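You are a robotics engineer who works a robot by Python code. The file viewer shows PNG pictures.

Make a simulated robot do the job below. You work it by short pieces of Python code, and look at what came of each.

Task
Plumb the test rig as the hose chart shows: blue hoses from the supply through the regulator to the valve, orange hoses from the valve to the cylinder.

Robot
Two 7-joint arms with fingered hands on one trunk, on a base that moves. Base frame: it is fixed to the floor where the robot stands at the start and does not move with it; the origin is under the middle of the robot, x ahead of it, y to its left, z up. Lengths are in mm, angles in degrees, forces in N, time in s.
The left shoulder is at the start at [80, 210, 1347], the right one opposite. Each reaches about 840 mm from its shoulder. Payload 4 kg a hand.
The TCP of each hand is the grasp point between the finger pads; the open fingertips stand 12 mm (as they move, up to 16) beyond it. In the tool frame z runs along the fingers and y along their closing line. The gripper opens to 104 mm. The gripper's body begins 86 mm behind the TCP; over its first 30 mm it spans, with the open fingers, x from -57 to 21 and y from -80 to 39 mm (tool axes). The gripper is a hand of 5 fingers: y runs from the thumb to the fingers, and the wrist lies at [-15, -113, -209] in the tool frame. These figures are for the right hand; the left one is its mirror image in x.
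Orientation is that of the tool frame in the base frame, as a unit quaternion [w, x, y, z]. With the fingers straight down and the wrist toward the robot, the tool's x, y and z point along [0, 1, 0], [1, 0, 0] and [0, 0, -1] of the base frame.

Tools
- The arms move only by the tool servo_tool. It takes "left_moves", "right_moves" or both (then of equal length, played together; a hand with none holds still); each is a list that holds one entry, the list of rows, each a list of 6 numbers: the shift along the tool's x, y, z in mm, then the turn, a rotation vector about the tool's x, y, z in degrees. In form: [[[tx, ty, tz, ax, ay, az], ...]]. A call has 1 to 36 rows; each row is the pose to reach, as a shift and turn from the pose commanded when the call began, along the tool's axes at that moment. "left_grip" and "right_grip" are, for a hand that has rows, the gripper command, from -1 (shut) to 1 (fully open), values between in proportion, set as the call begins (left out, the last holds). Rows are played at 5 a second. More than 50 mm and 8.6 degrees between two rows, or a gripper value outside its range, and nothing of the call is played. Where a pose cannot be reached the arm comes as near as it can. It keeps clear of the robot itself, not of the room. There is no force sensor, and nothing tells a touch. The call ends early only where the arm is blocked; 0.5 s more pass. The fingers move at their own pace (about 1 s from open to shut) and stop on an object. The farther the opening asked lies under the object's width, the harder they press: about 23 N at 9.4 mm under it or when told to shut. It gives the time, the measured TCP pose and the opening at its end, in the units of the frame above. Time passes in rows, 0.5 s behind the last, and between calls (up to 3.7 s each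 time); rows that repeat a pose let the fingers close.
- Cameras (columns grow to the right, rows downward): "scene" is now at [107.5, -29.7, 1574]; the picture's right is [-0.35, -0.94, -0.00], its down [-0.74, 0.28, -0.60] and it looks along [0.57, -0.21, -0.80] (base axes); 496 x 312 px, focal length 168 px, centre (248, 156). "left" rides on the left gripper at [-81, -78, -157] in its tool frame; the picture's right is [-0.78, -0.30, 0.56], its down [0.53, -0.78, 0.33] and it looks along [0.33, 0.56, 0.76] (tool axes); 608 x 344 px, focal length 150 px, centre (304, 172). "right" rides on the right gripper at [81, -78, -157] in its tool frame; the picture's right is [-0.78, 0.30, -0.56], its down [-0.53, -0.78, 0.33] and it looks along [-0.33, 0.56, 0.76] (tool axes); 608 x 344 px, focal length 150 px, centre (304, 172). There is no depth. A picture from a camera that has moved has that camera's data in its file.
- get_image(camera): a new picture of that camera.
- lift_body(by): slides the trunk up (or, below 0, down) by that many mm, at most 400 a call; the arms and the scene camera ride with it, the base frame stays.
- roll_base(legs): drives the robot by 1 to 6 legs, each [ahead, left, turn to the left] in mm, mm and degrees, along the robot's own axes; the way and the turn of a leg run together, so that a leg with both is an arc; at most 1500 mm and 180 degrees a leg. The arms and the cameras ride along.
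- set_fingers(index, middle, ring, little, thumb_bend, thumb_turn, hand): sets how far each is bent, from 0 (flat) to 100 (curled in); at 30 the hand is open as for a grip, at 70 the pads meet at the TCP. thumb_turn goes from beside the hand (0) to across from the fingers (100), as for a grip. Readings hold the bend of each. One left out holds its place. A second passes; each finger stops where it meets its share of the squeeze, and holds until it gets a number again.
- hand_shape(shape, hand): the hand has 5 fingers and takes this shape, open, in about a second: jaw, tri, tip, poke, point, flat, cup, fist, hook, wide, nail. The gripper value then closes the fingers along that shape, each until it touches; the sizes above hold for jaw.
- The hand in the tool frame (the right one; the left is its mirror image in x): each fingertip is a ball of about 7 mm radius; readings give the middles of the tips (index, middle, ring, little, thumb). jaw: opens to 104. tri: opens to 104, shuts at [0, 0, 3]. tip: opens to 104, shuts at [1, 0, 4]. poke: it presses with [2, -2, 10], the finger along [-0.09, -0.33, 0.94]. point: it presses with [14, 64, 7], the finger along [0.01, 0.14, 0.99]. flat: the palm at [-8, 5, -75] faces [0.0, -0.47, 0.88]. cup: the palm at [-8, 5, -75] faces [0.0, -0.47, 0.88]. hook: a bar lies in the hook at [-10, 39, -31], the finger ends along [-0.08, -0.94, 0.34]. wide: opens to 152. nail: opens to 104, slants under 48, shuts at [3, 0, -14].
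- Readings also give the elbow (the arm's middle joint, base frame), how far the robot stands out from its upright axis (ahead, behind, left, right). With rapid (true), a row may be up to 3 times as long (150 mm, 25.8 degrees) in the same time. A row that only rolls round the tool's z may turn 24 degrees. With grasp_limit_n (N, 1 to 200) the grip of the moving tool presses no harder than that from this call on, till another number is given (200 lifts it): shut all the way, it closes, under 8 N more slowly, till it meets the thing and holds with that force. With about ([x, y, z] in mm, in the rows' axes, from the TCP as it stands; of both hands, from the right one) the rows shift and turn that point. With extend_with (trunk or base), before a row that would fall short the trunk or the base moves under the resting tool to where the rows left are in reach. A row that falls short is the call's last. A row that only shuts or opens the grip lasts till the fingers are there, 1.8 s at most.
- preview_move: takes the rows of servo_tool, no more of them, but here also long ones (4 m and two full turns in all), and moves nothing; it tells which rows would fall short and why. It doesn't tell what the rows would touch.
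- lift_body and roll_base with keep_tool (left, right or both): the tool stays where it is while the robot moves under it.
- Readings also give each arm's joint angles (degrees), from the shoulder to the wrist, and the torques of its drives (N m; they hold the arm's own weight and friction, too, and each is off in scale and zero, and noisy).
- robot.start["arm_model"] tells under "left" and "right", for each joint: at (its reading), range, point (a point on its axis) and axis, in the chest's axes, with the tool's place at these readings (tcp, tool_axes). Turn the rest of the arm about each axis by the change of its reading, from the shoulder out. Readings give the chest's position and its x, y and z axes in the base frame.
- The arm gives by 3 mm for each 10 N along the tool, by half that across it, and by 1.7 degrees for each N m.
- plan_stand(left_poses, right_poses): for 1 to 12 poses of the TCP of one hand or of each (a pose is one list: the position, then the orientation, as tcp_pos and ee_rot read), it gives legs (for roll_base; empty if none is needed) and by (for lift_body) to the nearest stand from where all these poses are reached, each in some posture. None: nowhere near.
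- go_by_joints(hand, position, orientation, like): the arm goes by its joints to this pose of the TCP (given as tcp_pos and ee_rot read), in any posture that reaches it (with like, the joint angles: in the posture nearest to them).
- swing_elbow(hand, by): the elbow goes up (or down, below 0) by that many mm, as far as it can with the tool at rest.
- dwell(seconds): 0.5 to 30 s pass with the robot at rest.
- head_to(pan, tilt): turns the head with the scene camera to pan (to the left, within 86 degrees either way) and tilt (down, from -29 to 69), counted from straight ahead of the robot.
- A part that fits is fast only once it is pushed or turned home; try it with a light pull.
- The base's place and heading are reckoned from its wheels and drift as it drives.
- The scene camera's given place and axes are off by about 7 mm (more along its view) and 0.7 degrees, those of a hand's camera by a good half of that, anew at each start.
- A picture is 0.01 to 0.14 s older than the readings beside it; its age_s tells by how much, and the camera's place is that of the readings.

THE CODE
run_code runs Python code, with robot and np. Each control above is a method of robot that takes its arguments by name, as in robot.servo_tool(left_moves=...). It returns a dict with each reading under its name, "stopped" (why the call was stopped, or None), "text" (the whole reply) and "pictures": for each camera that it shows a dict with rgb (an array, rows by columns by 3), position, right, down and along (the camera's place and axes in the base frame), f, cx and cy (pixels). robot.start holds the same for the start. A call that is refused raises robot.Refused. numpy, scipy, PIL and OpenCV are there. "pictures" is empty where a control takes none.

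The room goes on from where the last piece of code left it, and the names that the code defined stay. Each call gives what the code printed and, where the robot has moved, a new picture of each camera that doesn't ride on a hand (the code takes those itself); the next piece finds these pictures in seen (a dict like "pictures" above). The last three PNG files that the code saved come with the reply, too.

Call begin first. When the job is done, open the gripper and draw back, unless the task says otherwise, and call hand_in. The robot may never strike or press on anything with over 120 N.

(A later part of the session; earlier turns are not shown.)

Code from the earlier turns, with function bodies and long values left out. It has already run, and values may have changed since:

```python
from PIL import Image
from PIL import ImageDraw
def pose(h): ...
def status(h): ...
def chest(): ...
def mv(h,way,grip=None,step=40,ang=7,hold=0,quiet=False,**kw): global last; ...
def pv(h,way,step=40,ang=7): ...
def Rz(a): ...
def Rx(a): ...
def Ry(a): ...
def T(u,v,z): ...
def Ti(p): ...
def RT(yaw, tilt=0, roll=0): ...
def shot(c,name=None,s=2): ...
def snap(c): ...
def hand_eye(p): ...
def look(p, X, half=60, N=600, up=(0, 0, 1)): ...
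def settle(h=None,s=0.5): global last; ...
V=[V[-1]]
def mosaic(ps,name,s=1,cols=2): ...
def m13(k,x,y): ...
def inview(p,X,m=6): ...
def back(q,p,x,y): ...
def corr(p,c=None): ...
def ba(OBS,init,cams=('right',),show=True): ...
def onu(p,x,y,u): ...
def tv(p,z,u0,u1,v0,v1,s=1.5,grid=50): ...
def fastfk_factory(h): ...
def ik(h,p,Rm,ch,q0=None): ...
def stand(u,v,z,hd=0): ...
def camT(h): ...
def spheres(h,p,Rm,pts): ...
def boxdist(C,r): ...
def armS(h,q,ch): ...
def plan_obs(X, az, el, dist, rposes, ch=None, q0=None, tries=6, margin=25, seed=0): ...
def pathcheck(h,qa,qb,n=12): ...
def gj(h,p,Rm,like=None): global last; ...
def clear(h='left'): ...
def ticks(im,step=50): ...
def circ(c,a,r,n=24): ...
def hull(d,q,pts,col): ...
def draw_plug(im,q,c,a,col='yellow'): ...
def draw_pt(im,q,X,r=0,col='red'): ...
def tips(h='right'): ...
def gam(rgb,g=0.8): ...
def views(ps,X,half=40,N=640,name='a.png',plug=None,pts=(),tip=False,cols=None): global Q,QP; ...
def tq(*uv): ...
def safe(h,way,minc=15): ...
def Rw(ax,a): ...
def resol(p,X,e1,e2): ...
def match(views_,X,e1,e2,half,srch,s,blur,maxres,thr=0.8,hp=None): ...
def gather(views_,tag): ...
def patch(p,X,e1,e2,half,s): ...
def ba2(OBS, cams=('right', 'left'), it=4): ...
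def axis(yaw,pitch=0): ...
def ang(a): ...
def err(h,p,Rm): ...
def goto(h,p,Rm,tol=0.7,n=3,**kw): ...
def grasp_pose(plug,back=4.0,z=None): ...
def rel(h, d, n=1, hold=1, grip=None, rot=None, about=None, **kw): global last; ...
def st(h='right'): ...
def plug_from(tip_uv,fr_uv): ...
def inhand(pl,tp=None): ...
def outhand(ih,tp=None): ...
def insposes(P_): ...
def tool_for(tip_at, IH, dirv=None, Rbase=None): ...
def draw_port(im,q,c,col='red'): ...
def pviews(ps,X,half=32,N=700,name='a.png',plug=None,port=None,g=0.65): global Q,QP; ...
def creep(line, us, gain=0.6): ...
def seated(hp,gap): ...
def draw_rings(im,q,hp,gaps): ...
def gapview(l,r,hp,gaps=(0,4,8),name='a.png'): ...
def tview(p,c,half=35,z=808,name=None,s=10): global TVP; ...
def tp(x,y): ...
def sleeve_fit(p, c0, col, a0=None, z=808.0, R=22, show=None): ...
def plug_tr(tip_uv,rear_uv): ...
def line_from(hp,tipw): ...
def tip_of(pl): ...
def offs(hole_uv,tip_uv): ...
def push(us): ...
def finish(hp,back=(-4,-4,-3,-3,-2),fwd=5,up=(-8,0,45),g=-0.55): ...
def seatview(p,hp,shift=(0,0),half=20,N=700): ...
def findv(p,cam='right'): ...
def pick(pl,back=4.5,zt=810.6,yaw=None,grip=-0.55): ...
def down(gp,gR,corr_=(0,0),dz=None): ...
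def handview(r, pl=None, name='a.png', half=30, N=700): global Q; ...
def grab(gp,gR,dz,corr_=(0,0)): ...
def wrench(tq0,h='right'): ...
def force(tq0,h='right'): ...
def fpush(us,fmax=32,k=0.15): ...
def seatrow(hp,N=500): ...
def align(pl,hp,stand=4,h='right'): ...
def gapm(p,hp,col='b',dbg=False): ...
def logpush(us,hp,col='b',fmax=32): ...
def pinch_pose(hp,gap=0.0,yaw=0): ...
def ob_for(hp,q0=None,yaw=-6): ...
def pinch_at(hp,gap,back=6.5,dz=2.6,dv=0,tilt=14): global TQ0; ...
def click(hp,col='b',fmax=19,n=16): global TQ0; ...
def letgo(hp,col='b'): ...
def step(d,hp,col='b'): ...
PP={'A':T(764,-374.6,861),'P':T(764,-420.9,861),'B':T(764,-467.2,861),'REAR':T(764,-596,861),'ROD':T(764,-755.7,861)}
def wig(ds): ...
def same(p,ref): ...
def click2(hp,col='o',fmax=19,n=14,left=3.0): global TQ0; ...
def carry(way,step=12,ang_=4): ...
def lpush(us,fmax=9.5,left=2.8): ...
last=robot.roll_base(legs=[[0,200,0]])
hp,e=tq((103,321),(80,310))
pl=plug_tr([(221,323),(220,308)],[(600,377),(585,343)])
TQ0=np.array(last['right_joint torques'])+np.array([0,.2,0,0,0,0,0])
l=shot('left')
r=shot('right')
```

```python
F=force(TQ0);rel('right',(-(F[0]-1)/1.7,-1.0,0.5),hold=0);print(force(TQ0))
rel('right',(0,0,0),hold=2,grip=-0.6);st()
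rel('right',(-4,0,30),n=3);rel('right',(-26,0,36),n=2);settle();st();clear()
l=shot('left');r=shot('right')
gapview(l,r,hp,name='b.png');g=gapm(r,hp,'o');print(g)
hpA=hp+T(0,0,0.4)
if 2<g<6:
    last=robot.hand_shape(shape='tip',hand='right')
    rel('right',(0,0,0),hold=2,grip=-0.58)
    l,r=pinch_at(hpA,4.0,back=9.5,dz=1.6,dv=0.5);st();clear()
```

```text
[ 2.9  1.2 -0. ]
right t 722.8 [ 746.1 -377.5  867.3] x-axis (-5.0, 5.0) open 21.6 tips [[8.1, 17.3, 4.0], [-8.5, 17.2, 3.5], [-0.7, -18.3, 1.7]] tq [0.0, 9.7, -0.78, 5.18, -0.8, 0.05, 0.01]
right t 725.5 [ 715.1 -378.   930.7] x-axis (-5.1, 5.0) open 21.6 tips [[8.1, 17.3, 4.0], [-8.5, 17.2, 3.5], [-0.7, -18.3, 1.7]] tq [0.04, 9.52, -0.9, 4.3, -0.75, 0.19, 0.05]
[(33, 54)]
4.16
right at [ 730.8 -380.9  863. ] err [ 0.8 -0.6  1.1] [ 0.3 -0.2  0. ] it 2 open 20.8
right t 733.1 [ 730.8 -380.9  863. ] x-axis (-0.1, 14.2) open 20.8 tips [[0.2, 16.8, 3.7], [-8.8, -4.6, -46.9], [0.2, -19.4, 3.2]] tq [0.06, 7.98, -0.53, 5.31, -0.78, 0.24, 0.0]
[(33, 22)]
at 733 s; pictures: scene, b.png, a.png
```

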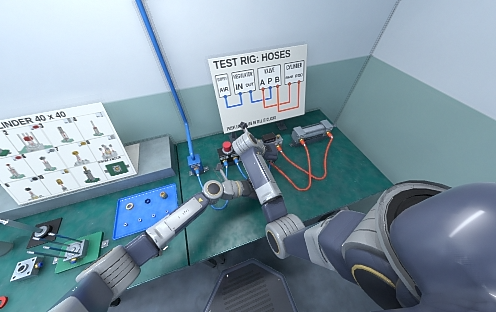

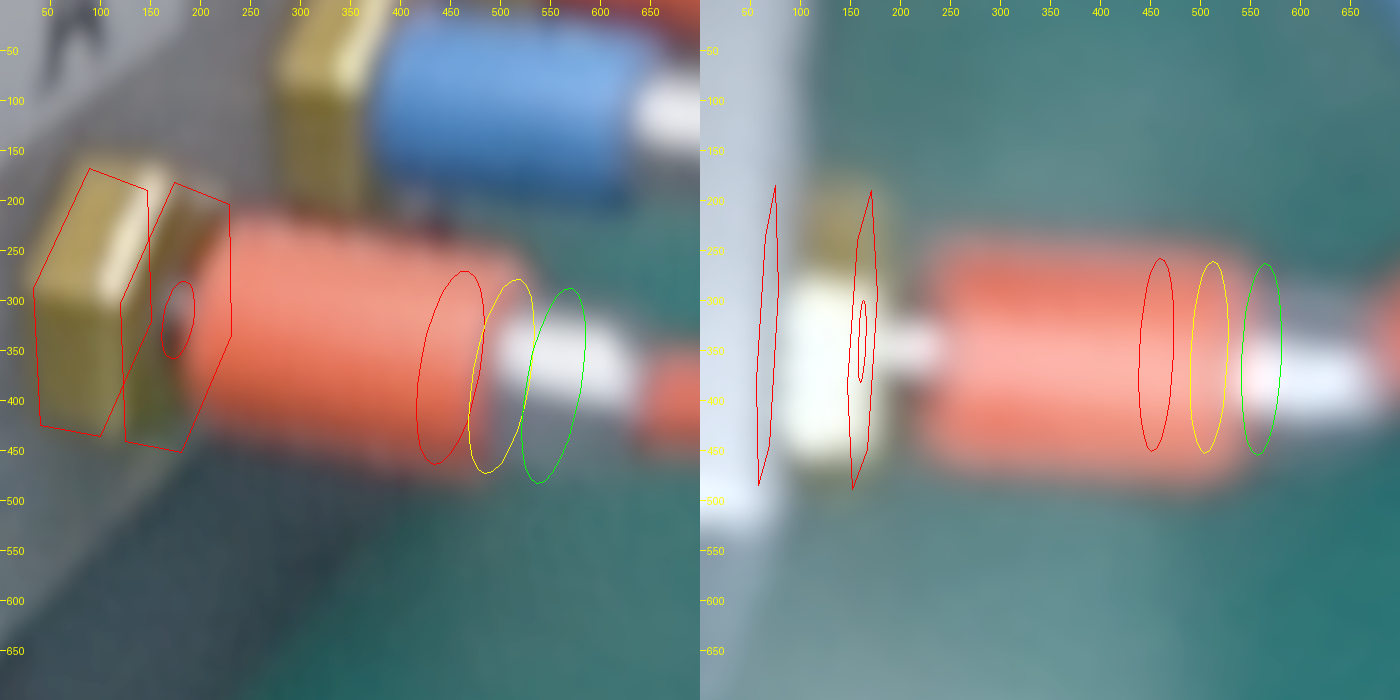

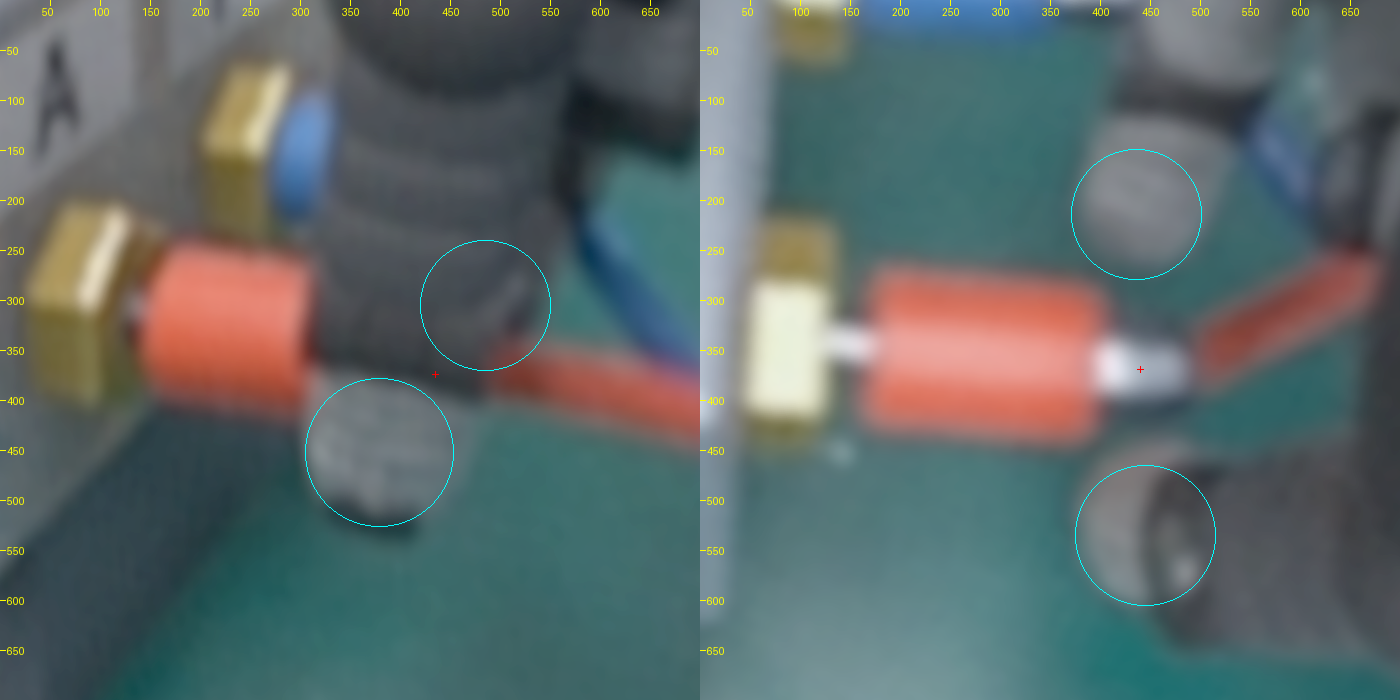

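```python
rel('right',(-1.3,1.2,-0.8));click2(hpA)
```

```text
right t 735.3 [ 728.6 -379.1  861.8] x-axis (-0.1, 14.2) open 3.7 tips [[0.7, 9.5, 4.8], [-9.6, -4.0, -55.0], [-1.4, -10.2, 3.4]] tq [-0.12, 8.83, -0.88, 5.19, -0.71, 0.51, 0.04]
[ 1.6  0.1 -1.2]
  (2, 0, 0) [ 729.3 -379.3  861.2] F [ 6.8  0.  -1.1] gap 4.39
  (2, np.float64(0.4), np.float64(0.2)) [ 731.6 -380.2  859.7] F [4.8 0.2 0.1] gap 4.68
  (1.5, np.float64(0.2), np.float64(-0.1)) [ 732.1 -380.6  859.4] F [ 7.7 -0.6  0.1] gap 4.28
  (1.5, np.float64(0.6), np.float64(-0.2)) [ 731.2 -379.6  860.1] F [ 8.9 -0.1  0.2] gap 4.27
  (1.5, np.float64(0.5), np.float64(-0.3)) [ 732.  -378.8  860.1] F [11.1  1.1  1.1] gap 4.33
  (1.5, np.float64(0.3), np.float64(-0.6)) [ 732.8 -379.5  858.6] F [12.7  0.3  0.3] gap 4.18
  (1.5, np.float64(0.6), np.float64(-0.4)) [ 734.3 -378.8  857.9] F [14.3  1.   0.4] gap 3.93
at 739 s; pictures: scene, a.png
```

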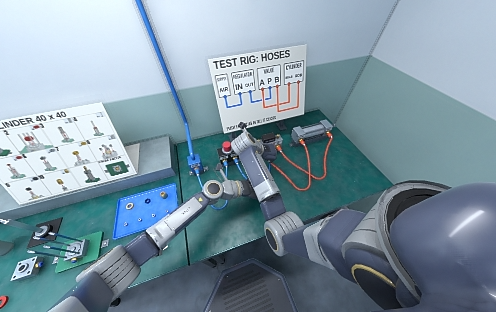

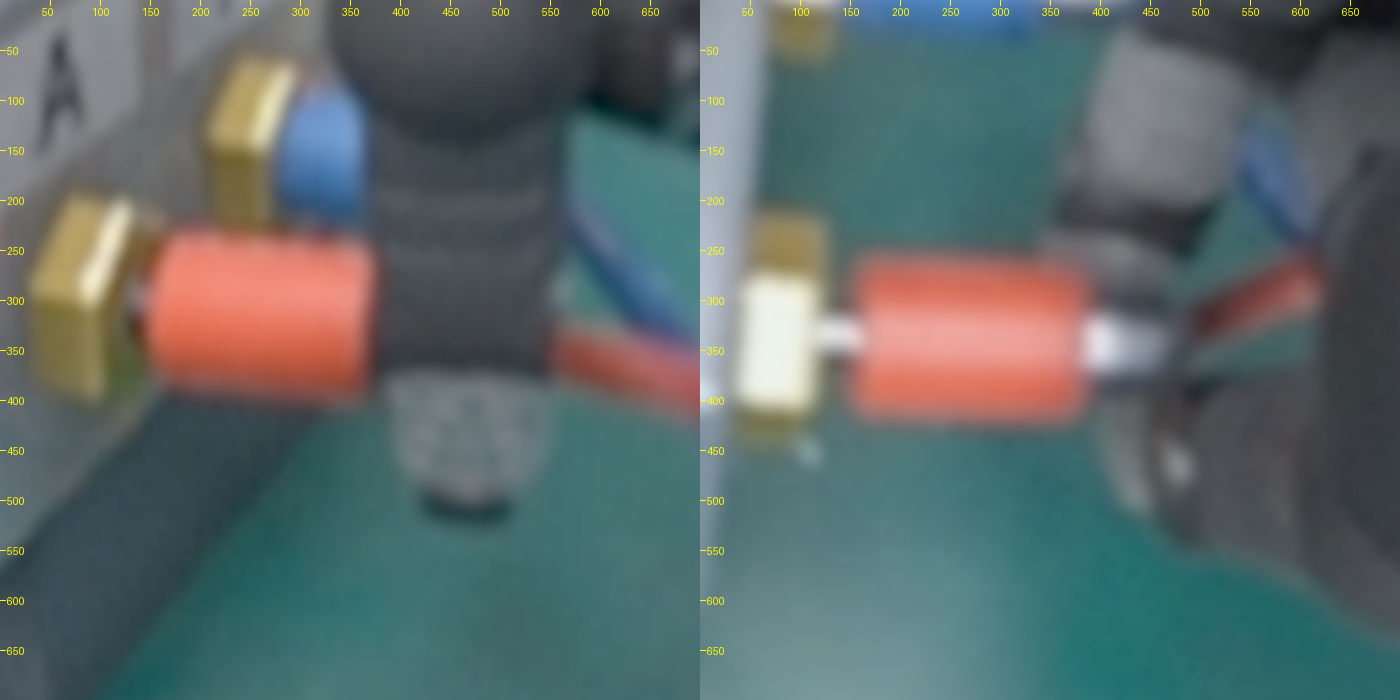

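```python
F=force(TQ0);rel('right',(-(F[0]-1)/1.5,-1.5,1.0),hold=0);print(force(TQ0))
rel('right',(0,0,0),hold=2,grip=-0.58);st()
p_=hpA-T(4+22+10,-1.2,-2.3)
goto('right',p_,RT(0,14),tol=1.2,n=2,step=4)
def pinchview(hp):
    l=shot('left');r=shot('right');pviews([l,r],hp-T(24,0,0),36)
    M=Image.open('a.png');ims=[M.crop((700*i,0,700*i+700,700)) for i in range(2)]
    t=tips()[[0,4]]
    for im,q in zip(ims,Q):
        draw_pt(im,q,t.mean(0));[draw_pt(im,q,x,7,'cyan') for x in t]
    mosaic(ims,'a.png');print(gapm(r,hp,'o'));return l,r
l,r=pinchview(hpA)
```

```text
[3.2 1.2 3.9]
right t 740.9 [ 732.4 -379.4  860.6] x-axis (-0.0, 14.3) open 22.1 tips [[0.1, 19.5, 3.9], [-7.9, -3.7, -45.9], [0.2, -18.9, 2.4]] tq [0.18, 7.8, -0.55, 5.41, -0.78, 0.24, 0.0]
right at [ 727.9 -379.5  861.5] err [-1.6  0.1 -1.1] [ 0.2 -0.2 -0. ] it 2 open 22.1
4.57
at 743 s; pictures: scene, a.png
```

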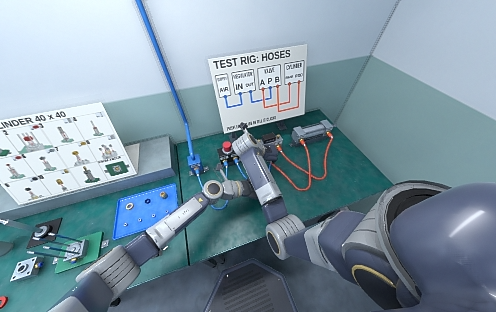

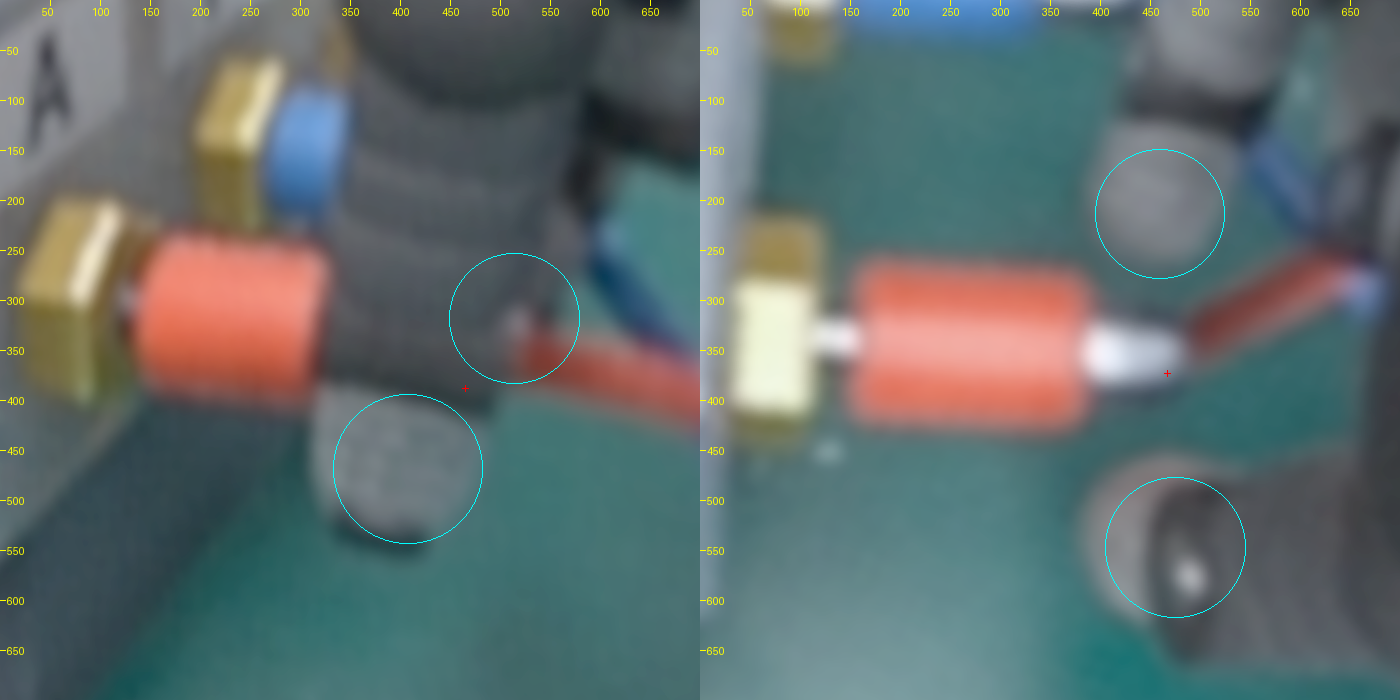

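```python
rel('right',(0.6,-0.2,2.1));settle();l,r=pinchview(hpA);Image.open('a.png').save('b.png');click2(hpA)
```

```text
4.65
right t 746.2 [ 727.3 -380.7  864. ] x-axis (-0.2, 13.8) open 1.6 tips [[0.9, 8.0, 3.5], [-8.9, -4.0, -56.3], [-1.3, -10.1, 3.4]] tq [-0.11, 9.35, -0.81, 5.79, -0.84, 1.04, 0.16]
[ 3.5 -0.7 -0.6]
  (2, np.float64(0.4), np.float64(0.1)) [ 727.5 -380.2  862.8] F [ 6.5 -0.2 -1.2] gap 4.72
  (2, np.float64(0.4), np.float64(0.2)) [ 729.  -381.5  863.1] F [ 7.8 -0.1 -0.5] gap 4.63
  (1.5, np.float64(0.5), np.float64(-0.0)) [ 728.3 -380.1  862. ] F [10.  -0.5 -1.5] gap 4.47
  (1.5, np.float64(0.7), np.float64(0.2)) [ 729.6 -380.6  862.9] F [11.9  0.5 -1. ] gap 4.28
  (1.5, np.float64(0.5), np.float64(0.0)) [ 730.2 -380.4  862.9] F [12.6  0.5 -1.2] gap 4.18
  (1.5, np.float64(0.6), np.float64(0.1)) [ 732.5 -379.   863.6] F [14.   1.1 -0.4] gap 3.34
  (1.5, np.float64(0.5), np.float64(-0.2)) [ 736.  -379.3  862.4] F [10.9  1.7 -0.7] gap 0.64
at 750 s; pictures: scene, b.png, a.png
```

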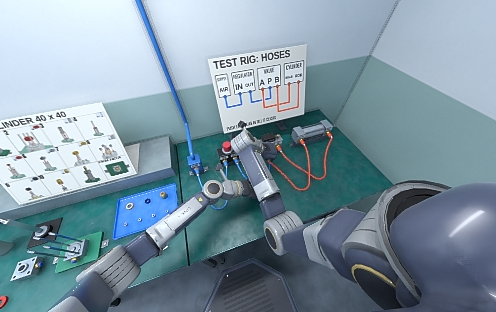

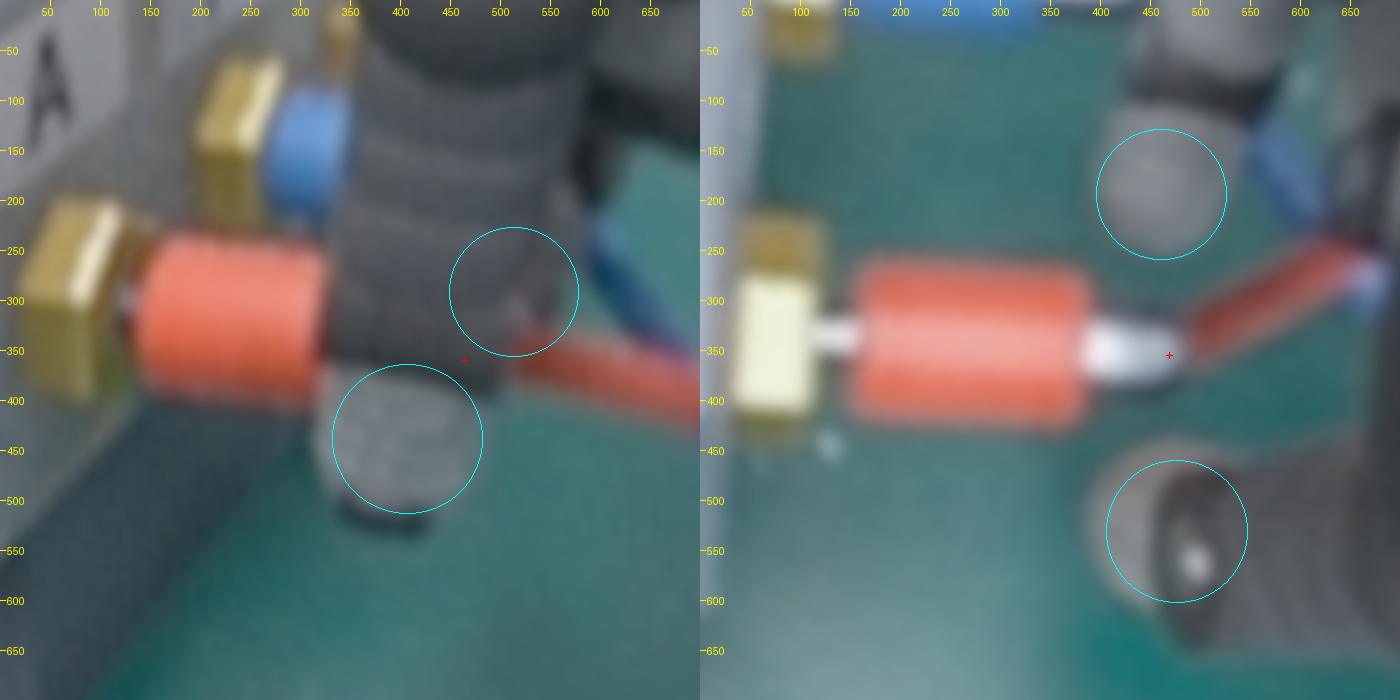

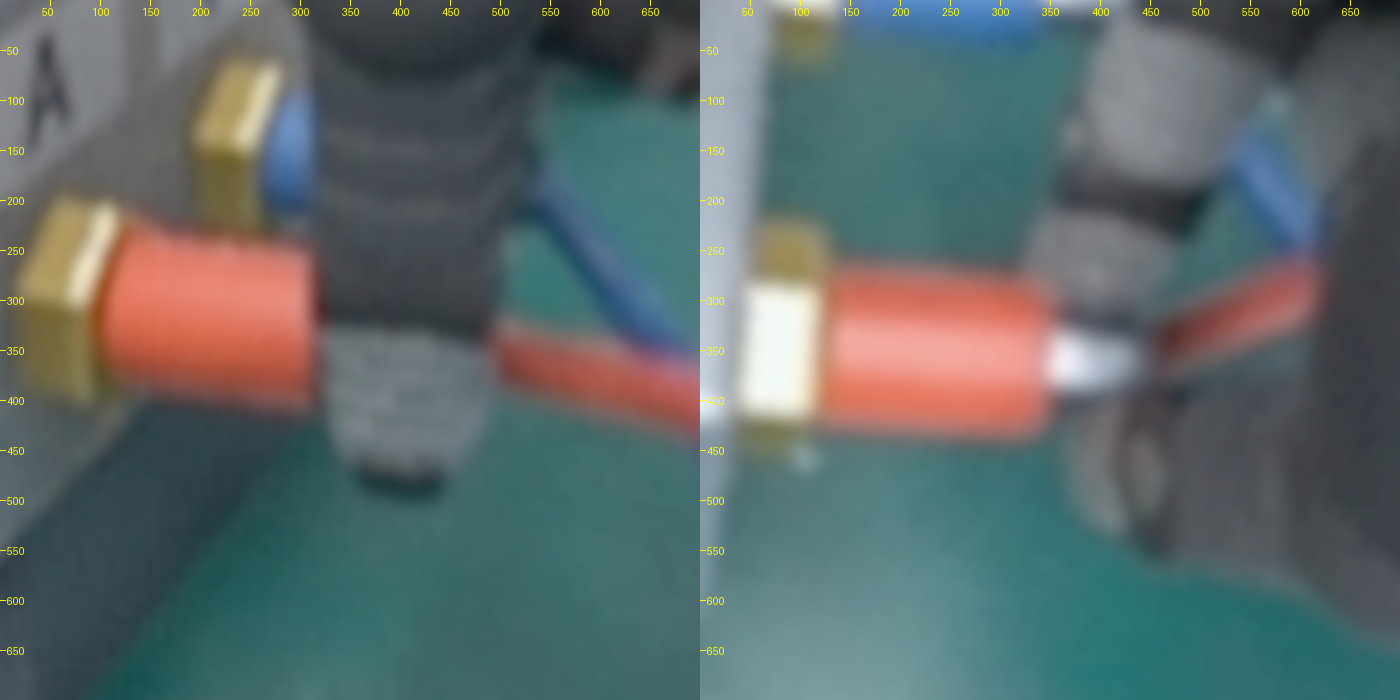

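```python
for i in range(3):
    F,g=step((1.5,0.4,0),hpA,'o')
    if F[0]>17: break
l=shot('left');r=shot('right');pviews([l,r],hpA-T(24,0,0),36)
```

```text
(1.5, 0.4, 0) [ 736.7 -380.   862.6] F [13.3  1.3 -0.8] gap -0.28
  (1.5, 0.4, 0) [ 737.2 -379.7  862.8] F [15.1  1.3 -0.2] gap -0.15
  (1.5, 0.4, 0) [ 737.4 -379.6  863.3] F [15.7  1.9  0.1] gap -0.43
at 751 s; pictures: scene, a.png
```

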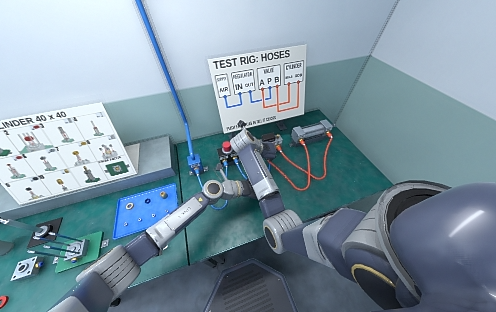

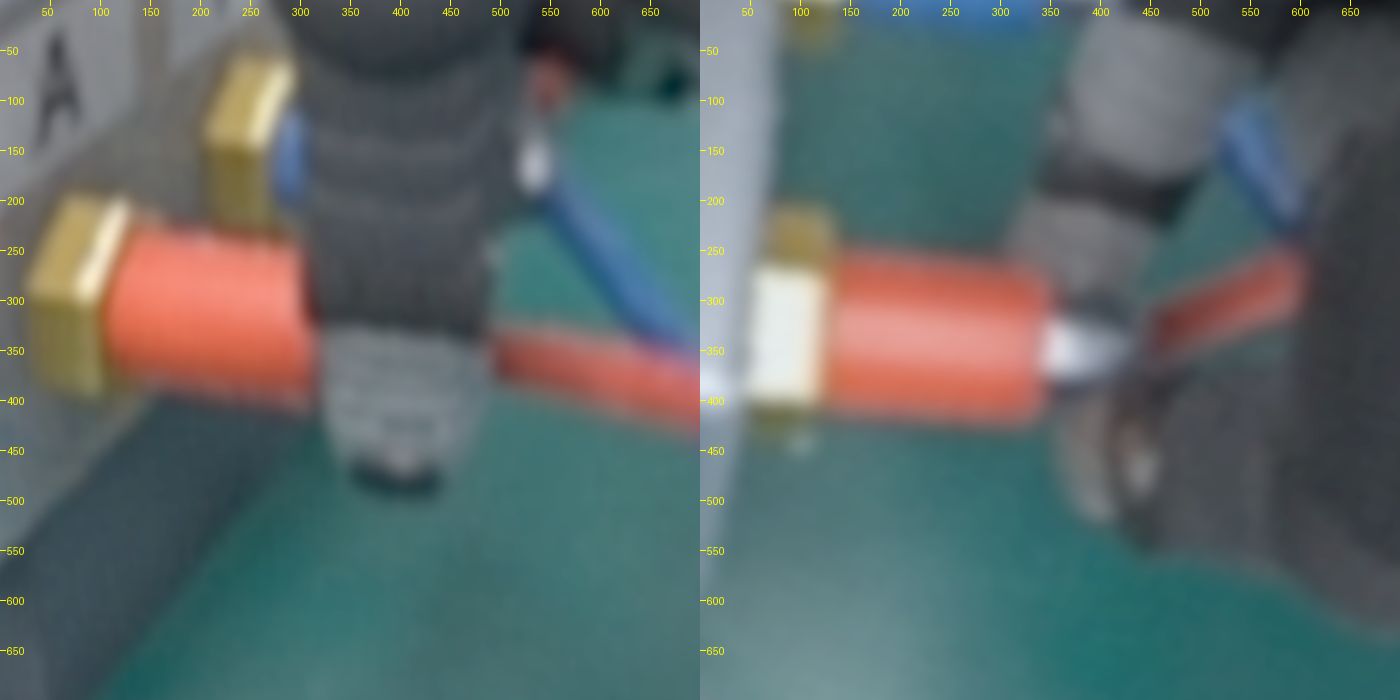

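```python
step((0,-1.5,0),hpA,'o');letgo(hpA,'o')
```

```text
(0, -1.5, 0) [ 737.7 -380.1  863.2] F [15.7  0.   0.5] gap -0.43
  -4.149053390865147 [ 736.3 -377.7  862.6] F [8.5 2.4 0.5] gap -0.33
  -4.149053390865147 [ 736.  -378.7  861.8] F [3.6 1.2 0.6] gap -0.01
  -4.149053390865147 [ 733.9 -377.6  863.6] F [-3.   2.   2.1] gap 0.21
  3.994775817113292 [ 734.3 -377.8  863.7] F [1.9 0.2 1.3] gap 0.09
gap released 0.0
gap 0.74
at 757 s; pictures: scene, a.png
```

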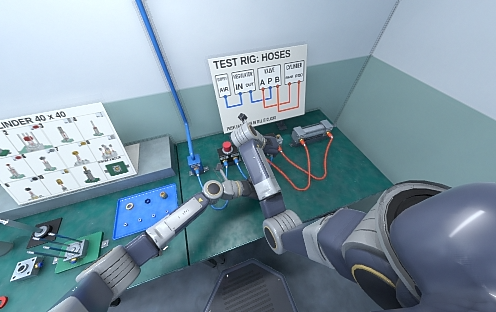

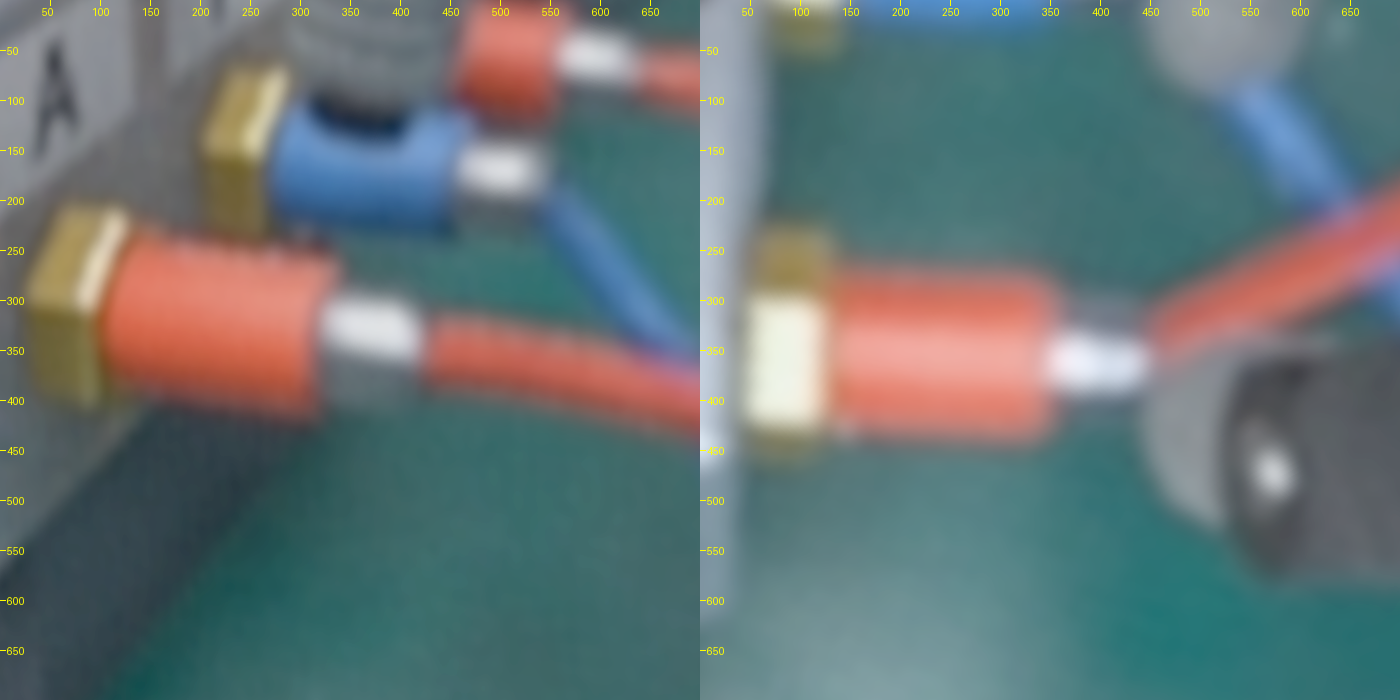

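```python
pl_,Rl=pose('left')
way=[(pl_+T(0,100,8),Rl),(pl_+T(0,210,25),Rl),(T(570,0,1010),Rl),(T(500,20,1080),Rl)]
if safe('left',way): mv('left',way,step=35,quiet=True)
status('left')
SV={}
def survey(name,hp,col):
    mv('right',[(hp+T(-52,0,52),RT(0,9))],step=25,quiet=True,hold=1);settle()
    r=shot('right');V.pop();g=gapm(r,hp,col)
    pc=corr(r);q=look(pc,hp-T(14,0,0),26,350,up=T(0,-1,0));im=Image.fromarray(gam(q['rgb'],0.7));ImageDraw.Draw(im).text((5,5),name+' %.2f'%g,fill='yellow')
    SV[name]=(im,g,r,hp);print(name,g,Ti(pc['position']-hp),last['stopped'])
off=hpA-PP['A']
for n,c in (('A','o'),('P','b'),('B','o'),('REAR','o')): survey(n,PP[n]+off,c)
mosaic([SV[n][0] for n in SV],'a.png',1,4)
```

```text
safe? [35.5 43.1  0. ] rows 13 q [ 100.6   54.7 -100.8  109.7  -56.3   80.6  -84.6]
left t 760.1 tcp [ 497.5   87.8 1074.8] open 96.2 J [100.6  51.3 -99.8 108.9 -59.3  82.4 -83.7] elb [154.0, 342.7, 1080.7] stop None
A 0.61 [  2.2  73.6 217.9] None
P 0.14 [  3.2  73.8 214. ] None
B 0.72 [  0.5  76.2 217.2] None
REAR 0.32 [  7.5  77.3 216.6] None
at 768 s; pictures: scene, a.png
```

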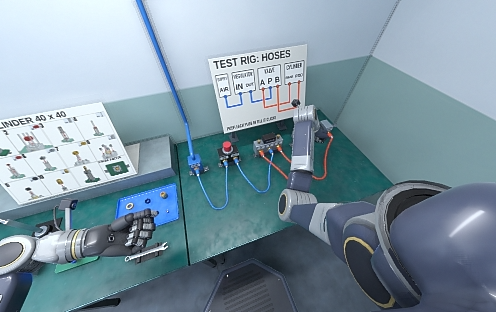

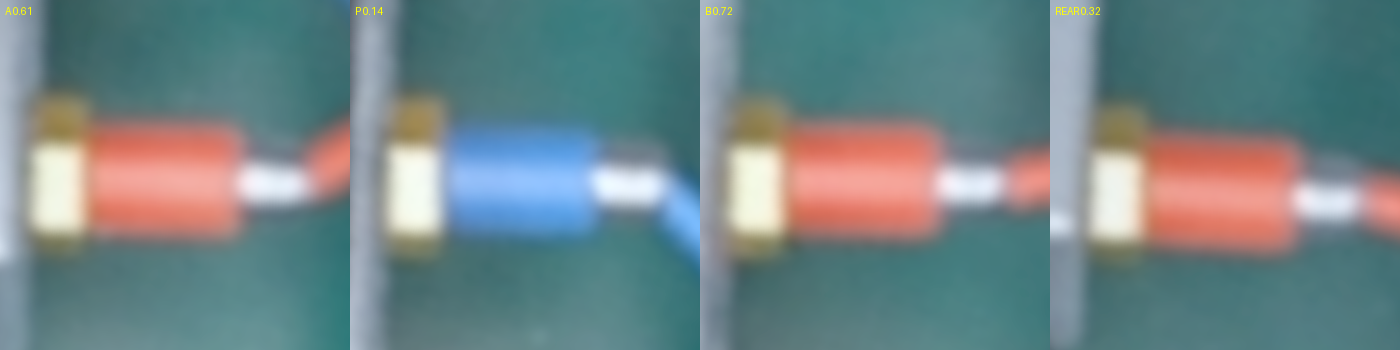

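```python
last=robot.roll_base(legs=[[0,-160,0]]);print(last['stopped'],Ti(chest()[0]))
survey('ROD',PP['ROD']+off,'o')
mv('right',[(T(700,-545,925),RT(0,9))],step=35,quiet=True)
last=robot.roll_base(legs=[[0,300,0]]);print(last['stopped'],Ti(chest()[0]),last['robot x, y, heading']);st()
PB={'OUT':T(764.5,-245.6,861),'IN':T(764.5,-195,861),'AIR':T(764.5,-65,861)}
survey('OUT',PB['OUT']+T(0.5,-3,0),'b');survey('IN',PB['IN']+T(0.5,-3,0),'b')
clear();status('left');status('right')
mosaic([SV[n][0] for n in SV],'a.png',1,4)
```

```text
None [ 187.2 -279.2 1265.9]
ROD 0.28 [  2.   76.3 216.8] None
None [ 186.6   26.9 1266.9] [178.6, 49.0, 7.9]
right t 776.1 [ 695.8 -245.4  926.3] x-axis (-0.6, 9.1) open 24.8 tips [[-0.2, 19.2, 3.6], [-9.3, -3.8, -47.0], [0.7, -20.0, 2.6]] tq [0.32, 8.28, -0.58, 4.6, -0.75, 0.29, 0.0]
OUT -0.05 [  2.3  72.8 215.7] None
IN 0.3 [  3.3  76.8 216.4] None
[(74, 213)]
left t 778.8 tcp [ 480.1  228.9 1074.5] open 96.2 J [100.3  51.5 -99.6 108.8 -59.   82.5 -83.3] elb [140.0, 488.7, 1079.3] stop None
right t 778.8 tcp [734.7 -96.9 913.7] open 24.8 J [ -22.9   31.5   12.8   78.6  -46.2 -103.5   90.6] elb [404.4, -72.5, 1000.5] stop None
at 779 s; pictures: scene, a.png
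```

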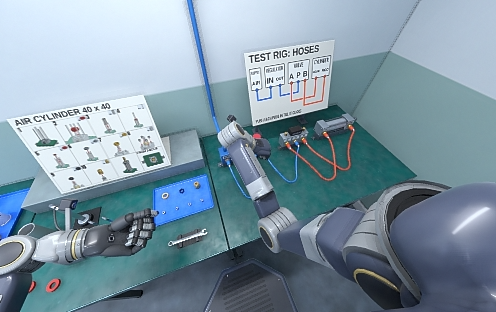

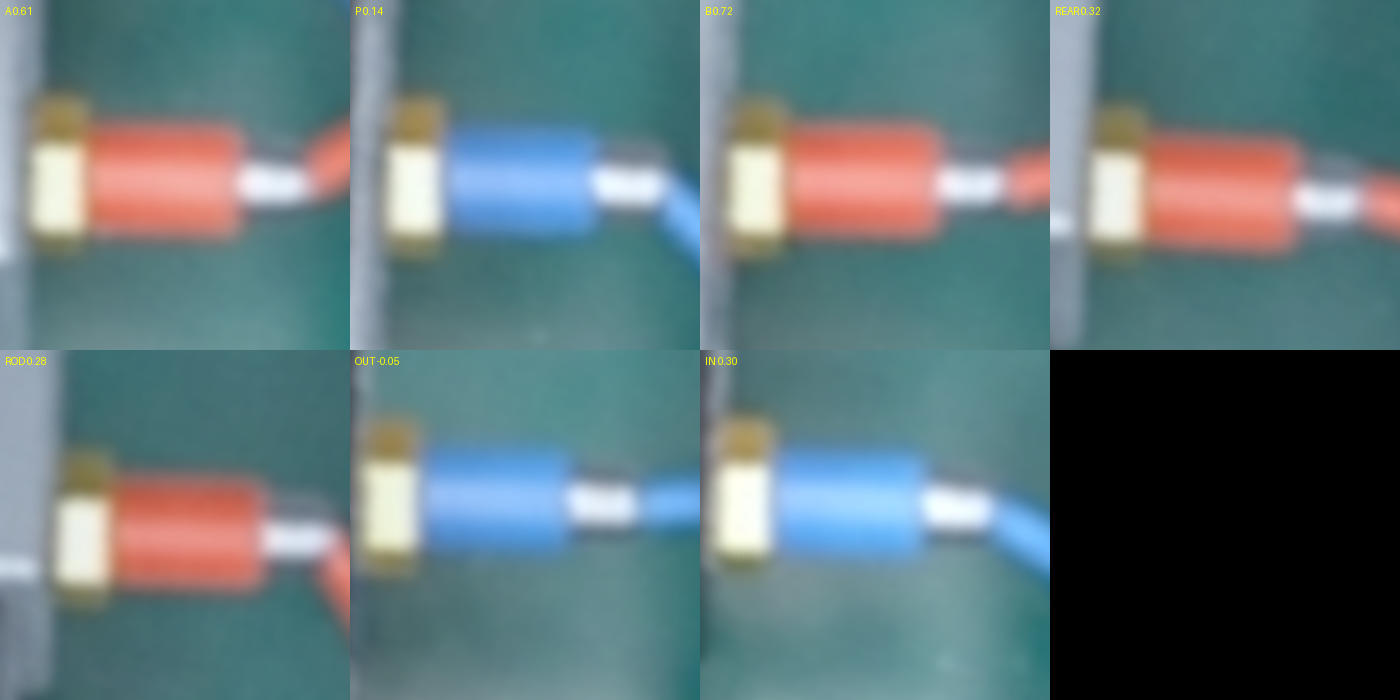

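```python
last=robot.roll_base(legs=[[0,90,0]]);print(last['stopped'],Ti(chest()[0]),last['robot x, y, heading']);clear()
survey('AIR',PB['AIR']+T(3,-6,0),'b');status('right')
mosaic([SV[n][0] for n in SV],'a.png',1,4)
```

```text
None [ 185.8  115.5 1267.5] [169.8, 138.4, 7.7]
[(48, 213)]
AIR 0.69 [  1.1  73.2 217.8] None
right t 781.9 tcp [718.   25.9 914.6] open 24.8 J [ -26.6   33.1   11.8   76.2  -46.4 -105.8   94.8] elb [398.6, 27.6, 1005.1] stop None
at 782 s; pictures: scene, a.png
```

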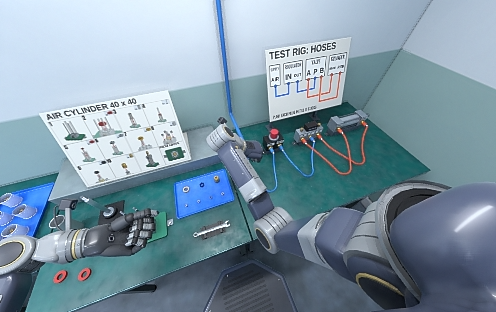

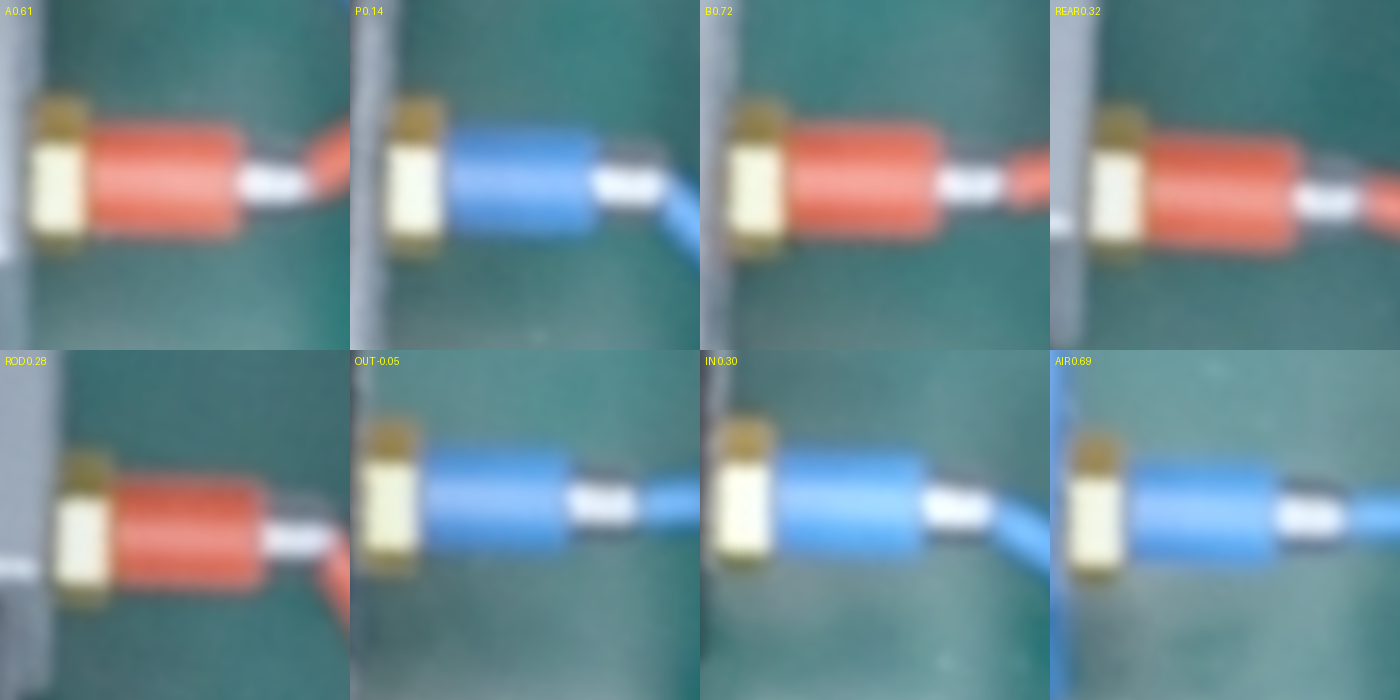

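```python
hpAir=T(769.3,-73.7,860.5)
for p_,R_ in [(hpAir-T(32,0,-2),RT(0,14)),(hpAir-T(32,0,-37),RT(0,14))]:
    q,e,_=ik('right',p_,R_,chest());print(q,e)
l,r=pinch_at(hpAir,0.4,back=9.5,dz=1.9,dv=1.0);st()
print(gapm(r,hpAir,'b'))
```

```text
[-19.6  31.    1.9  67.2 -40.4 -96.1 107. ] 0.005376562300154311
[ -19.9   32.8    2.4   71.5  -41.2 -100.7  103. ] 0.004995622964166737
right at [737.7 -72.2 862.1] err [ 0.3  0.5 -0.3] [ 0.1 -0.1  0.2] it 2 open 24.8
right t 786.7 [737.7 -72.2 862.1] x-axis (0.2, 14.1) open 24.8 tips [[-0.2, 19.2, 3.6], [-9.3, -3.8, -47.0], [0.7, -20.0, 2.6]] tq [-0.03, 8.86, -0.62, 5.3, -0.82, 0.13, 0.03]
0.21
at 787 s; pictures: scene, a.png
```

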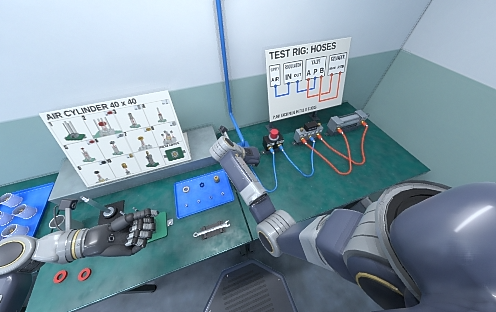

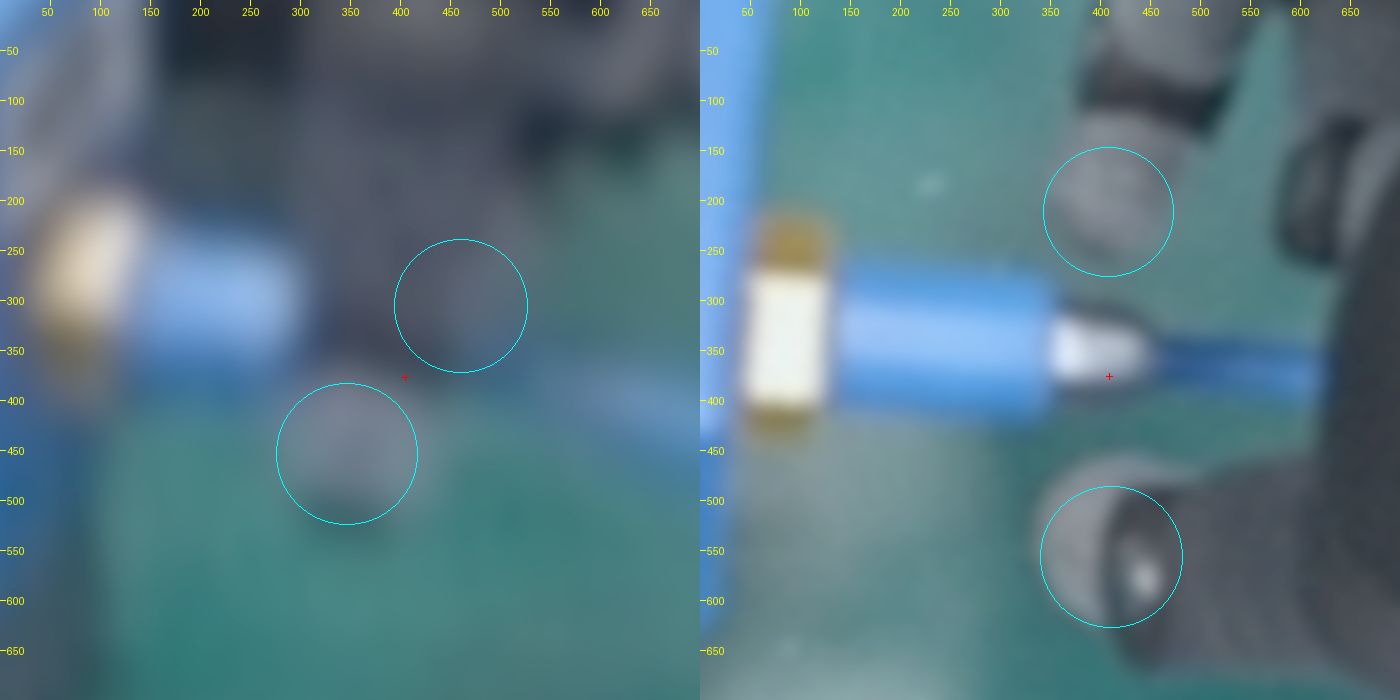

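```python
rel('right',(-1.2,-1.0,0.2))
TQ0=np.array(last['right_joint torques'])+np.array([0.1,0.5,0,0.2,0,0,0])
rel('right',(0,0,0),hold=3,grip=-0.97);st();F=force(TQ0);print(F);p0=Ti(pose('right')[0])
for i in range(9):
    tgt=np.array([2*min(1,max(0,F[0])/16),-0.05*max(F[0],0)])
    lat=np.clip(0.3*(tgt-F[1:]),-0.6,0.6) if F[0]>3 else (0,0)
    F,g=step((1.7,round(float(lat[0]),1),round(float(lat[1]),1)),hpAir,'b');p=Ti(pose('right')[0])
    if F[0]>13.5 or abs(p[2]-p0[2])>3.5 or p[0]-p0[0]>7: break
l=shot('left');r=shot('right');pviews([l,r],hpAir-T(24,0,0),36)
```

```text
right t 790.1 [735.6 -72.6 863. ] x-axis (0.2, 14.1) open 7.5 tips [[2.1, 10.8, 4.5], [-8.0, -2.2, -58.3], [0.3, -10.2, 3.2]] tq [0.78, 8.65, -0.44, 5.11, -0.96, 0.1, -0.01]
[ 0.2 -1.  -0.7]
  (1.7, 0.0, 0.0) [736.1 -72.9 862.7] F [ 2.9 -1.3 -1.6] gap -0.0
  (1.7, 0.0, 0.0) [738.5 -72.5 862.7] F [ 5.1 -2.2 -2.2] gap -0.14
  (1.7, 0.6, 0.6) [739.  -73.3 863.4] F [ 7.4 -2.1 -1.7] gap -0.06
  (1.7, 0.6, 0.4) [739.7 -72.8 862.8] F [10.3 -0.5 -3. ] gap -0.26
  (1.7, 0.5, 0.6) [740.7 -72.7 862.7] F [11.2  0.5 -2. ] gap -0.4
  (1.7, 0.3, 0.4) [741.7 -72.5 863.5] F [12.7  1.2 -1.4] gap -0.43
  (1.7, 0.1, 0.2) [742.  -72.6 863.6] F [14.   1.4 -1.2] gap -0.67
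at 793 s; pictures: scene, a.png
```

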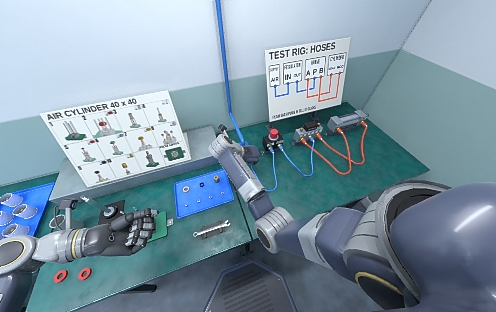

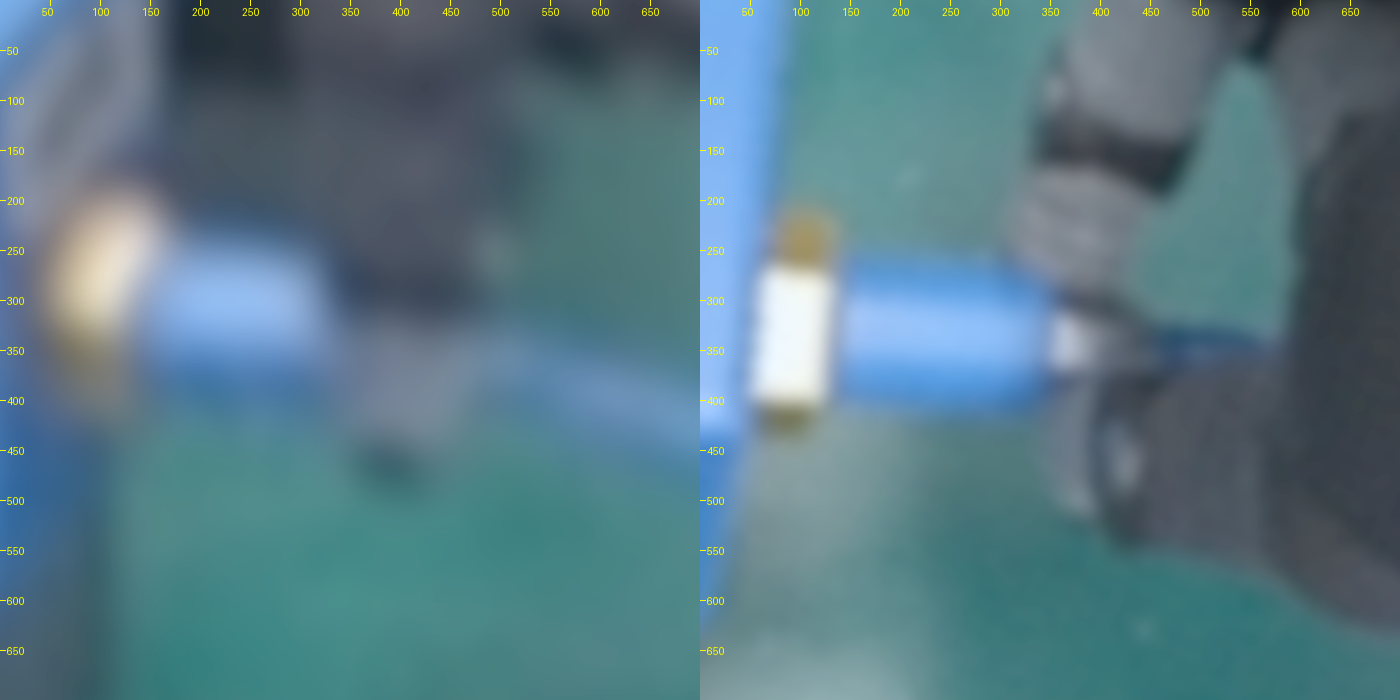

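```python
letgo(hpAir,'b')
survey('AIR',hpAir,'b')
mosaic([SV[n][0] for n in SV],'a.png',1,4)
```

```text
-3.769077336450129 [741.4 -72.7 863.7] F [ 8.9  1.4 -0.6] gap -0.46
  -3.769077336450129 [740.3 -71.9 864.3] F [ 3.9  1.2 -0.3] gap -0.31
  -3.769077336450129 [739.3 -72.3 864.1] F [-1.9  1.8  0.5] gap 0.26
  3.2527481667079727 [739.7 -72.1 864.3] F [ 2.2  0.7 -0.2] gap -0.15
gap released -0.13
gap 0.51
AIR 0.54 [  3.8  74.1 217.6] None
at 799 s; pictures: scene, a.png
```

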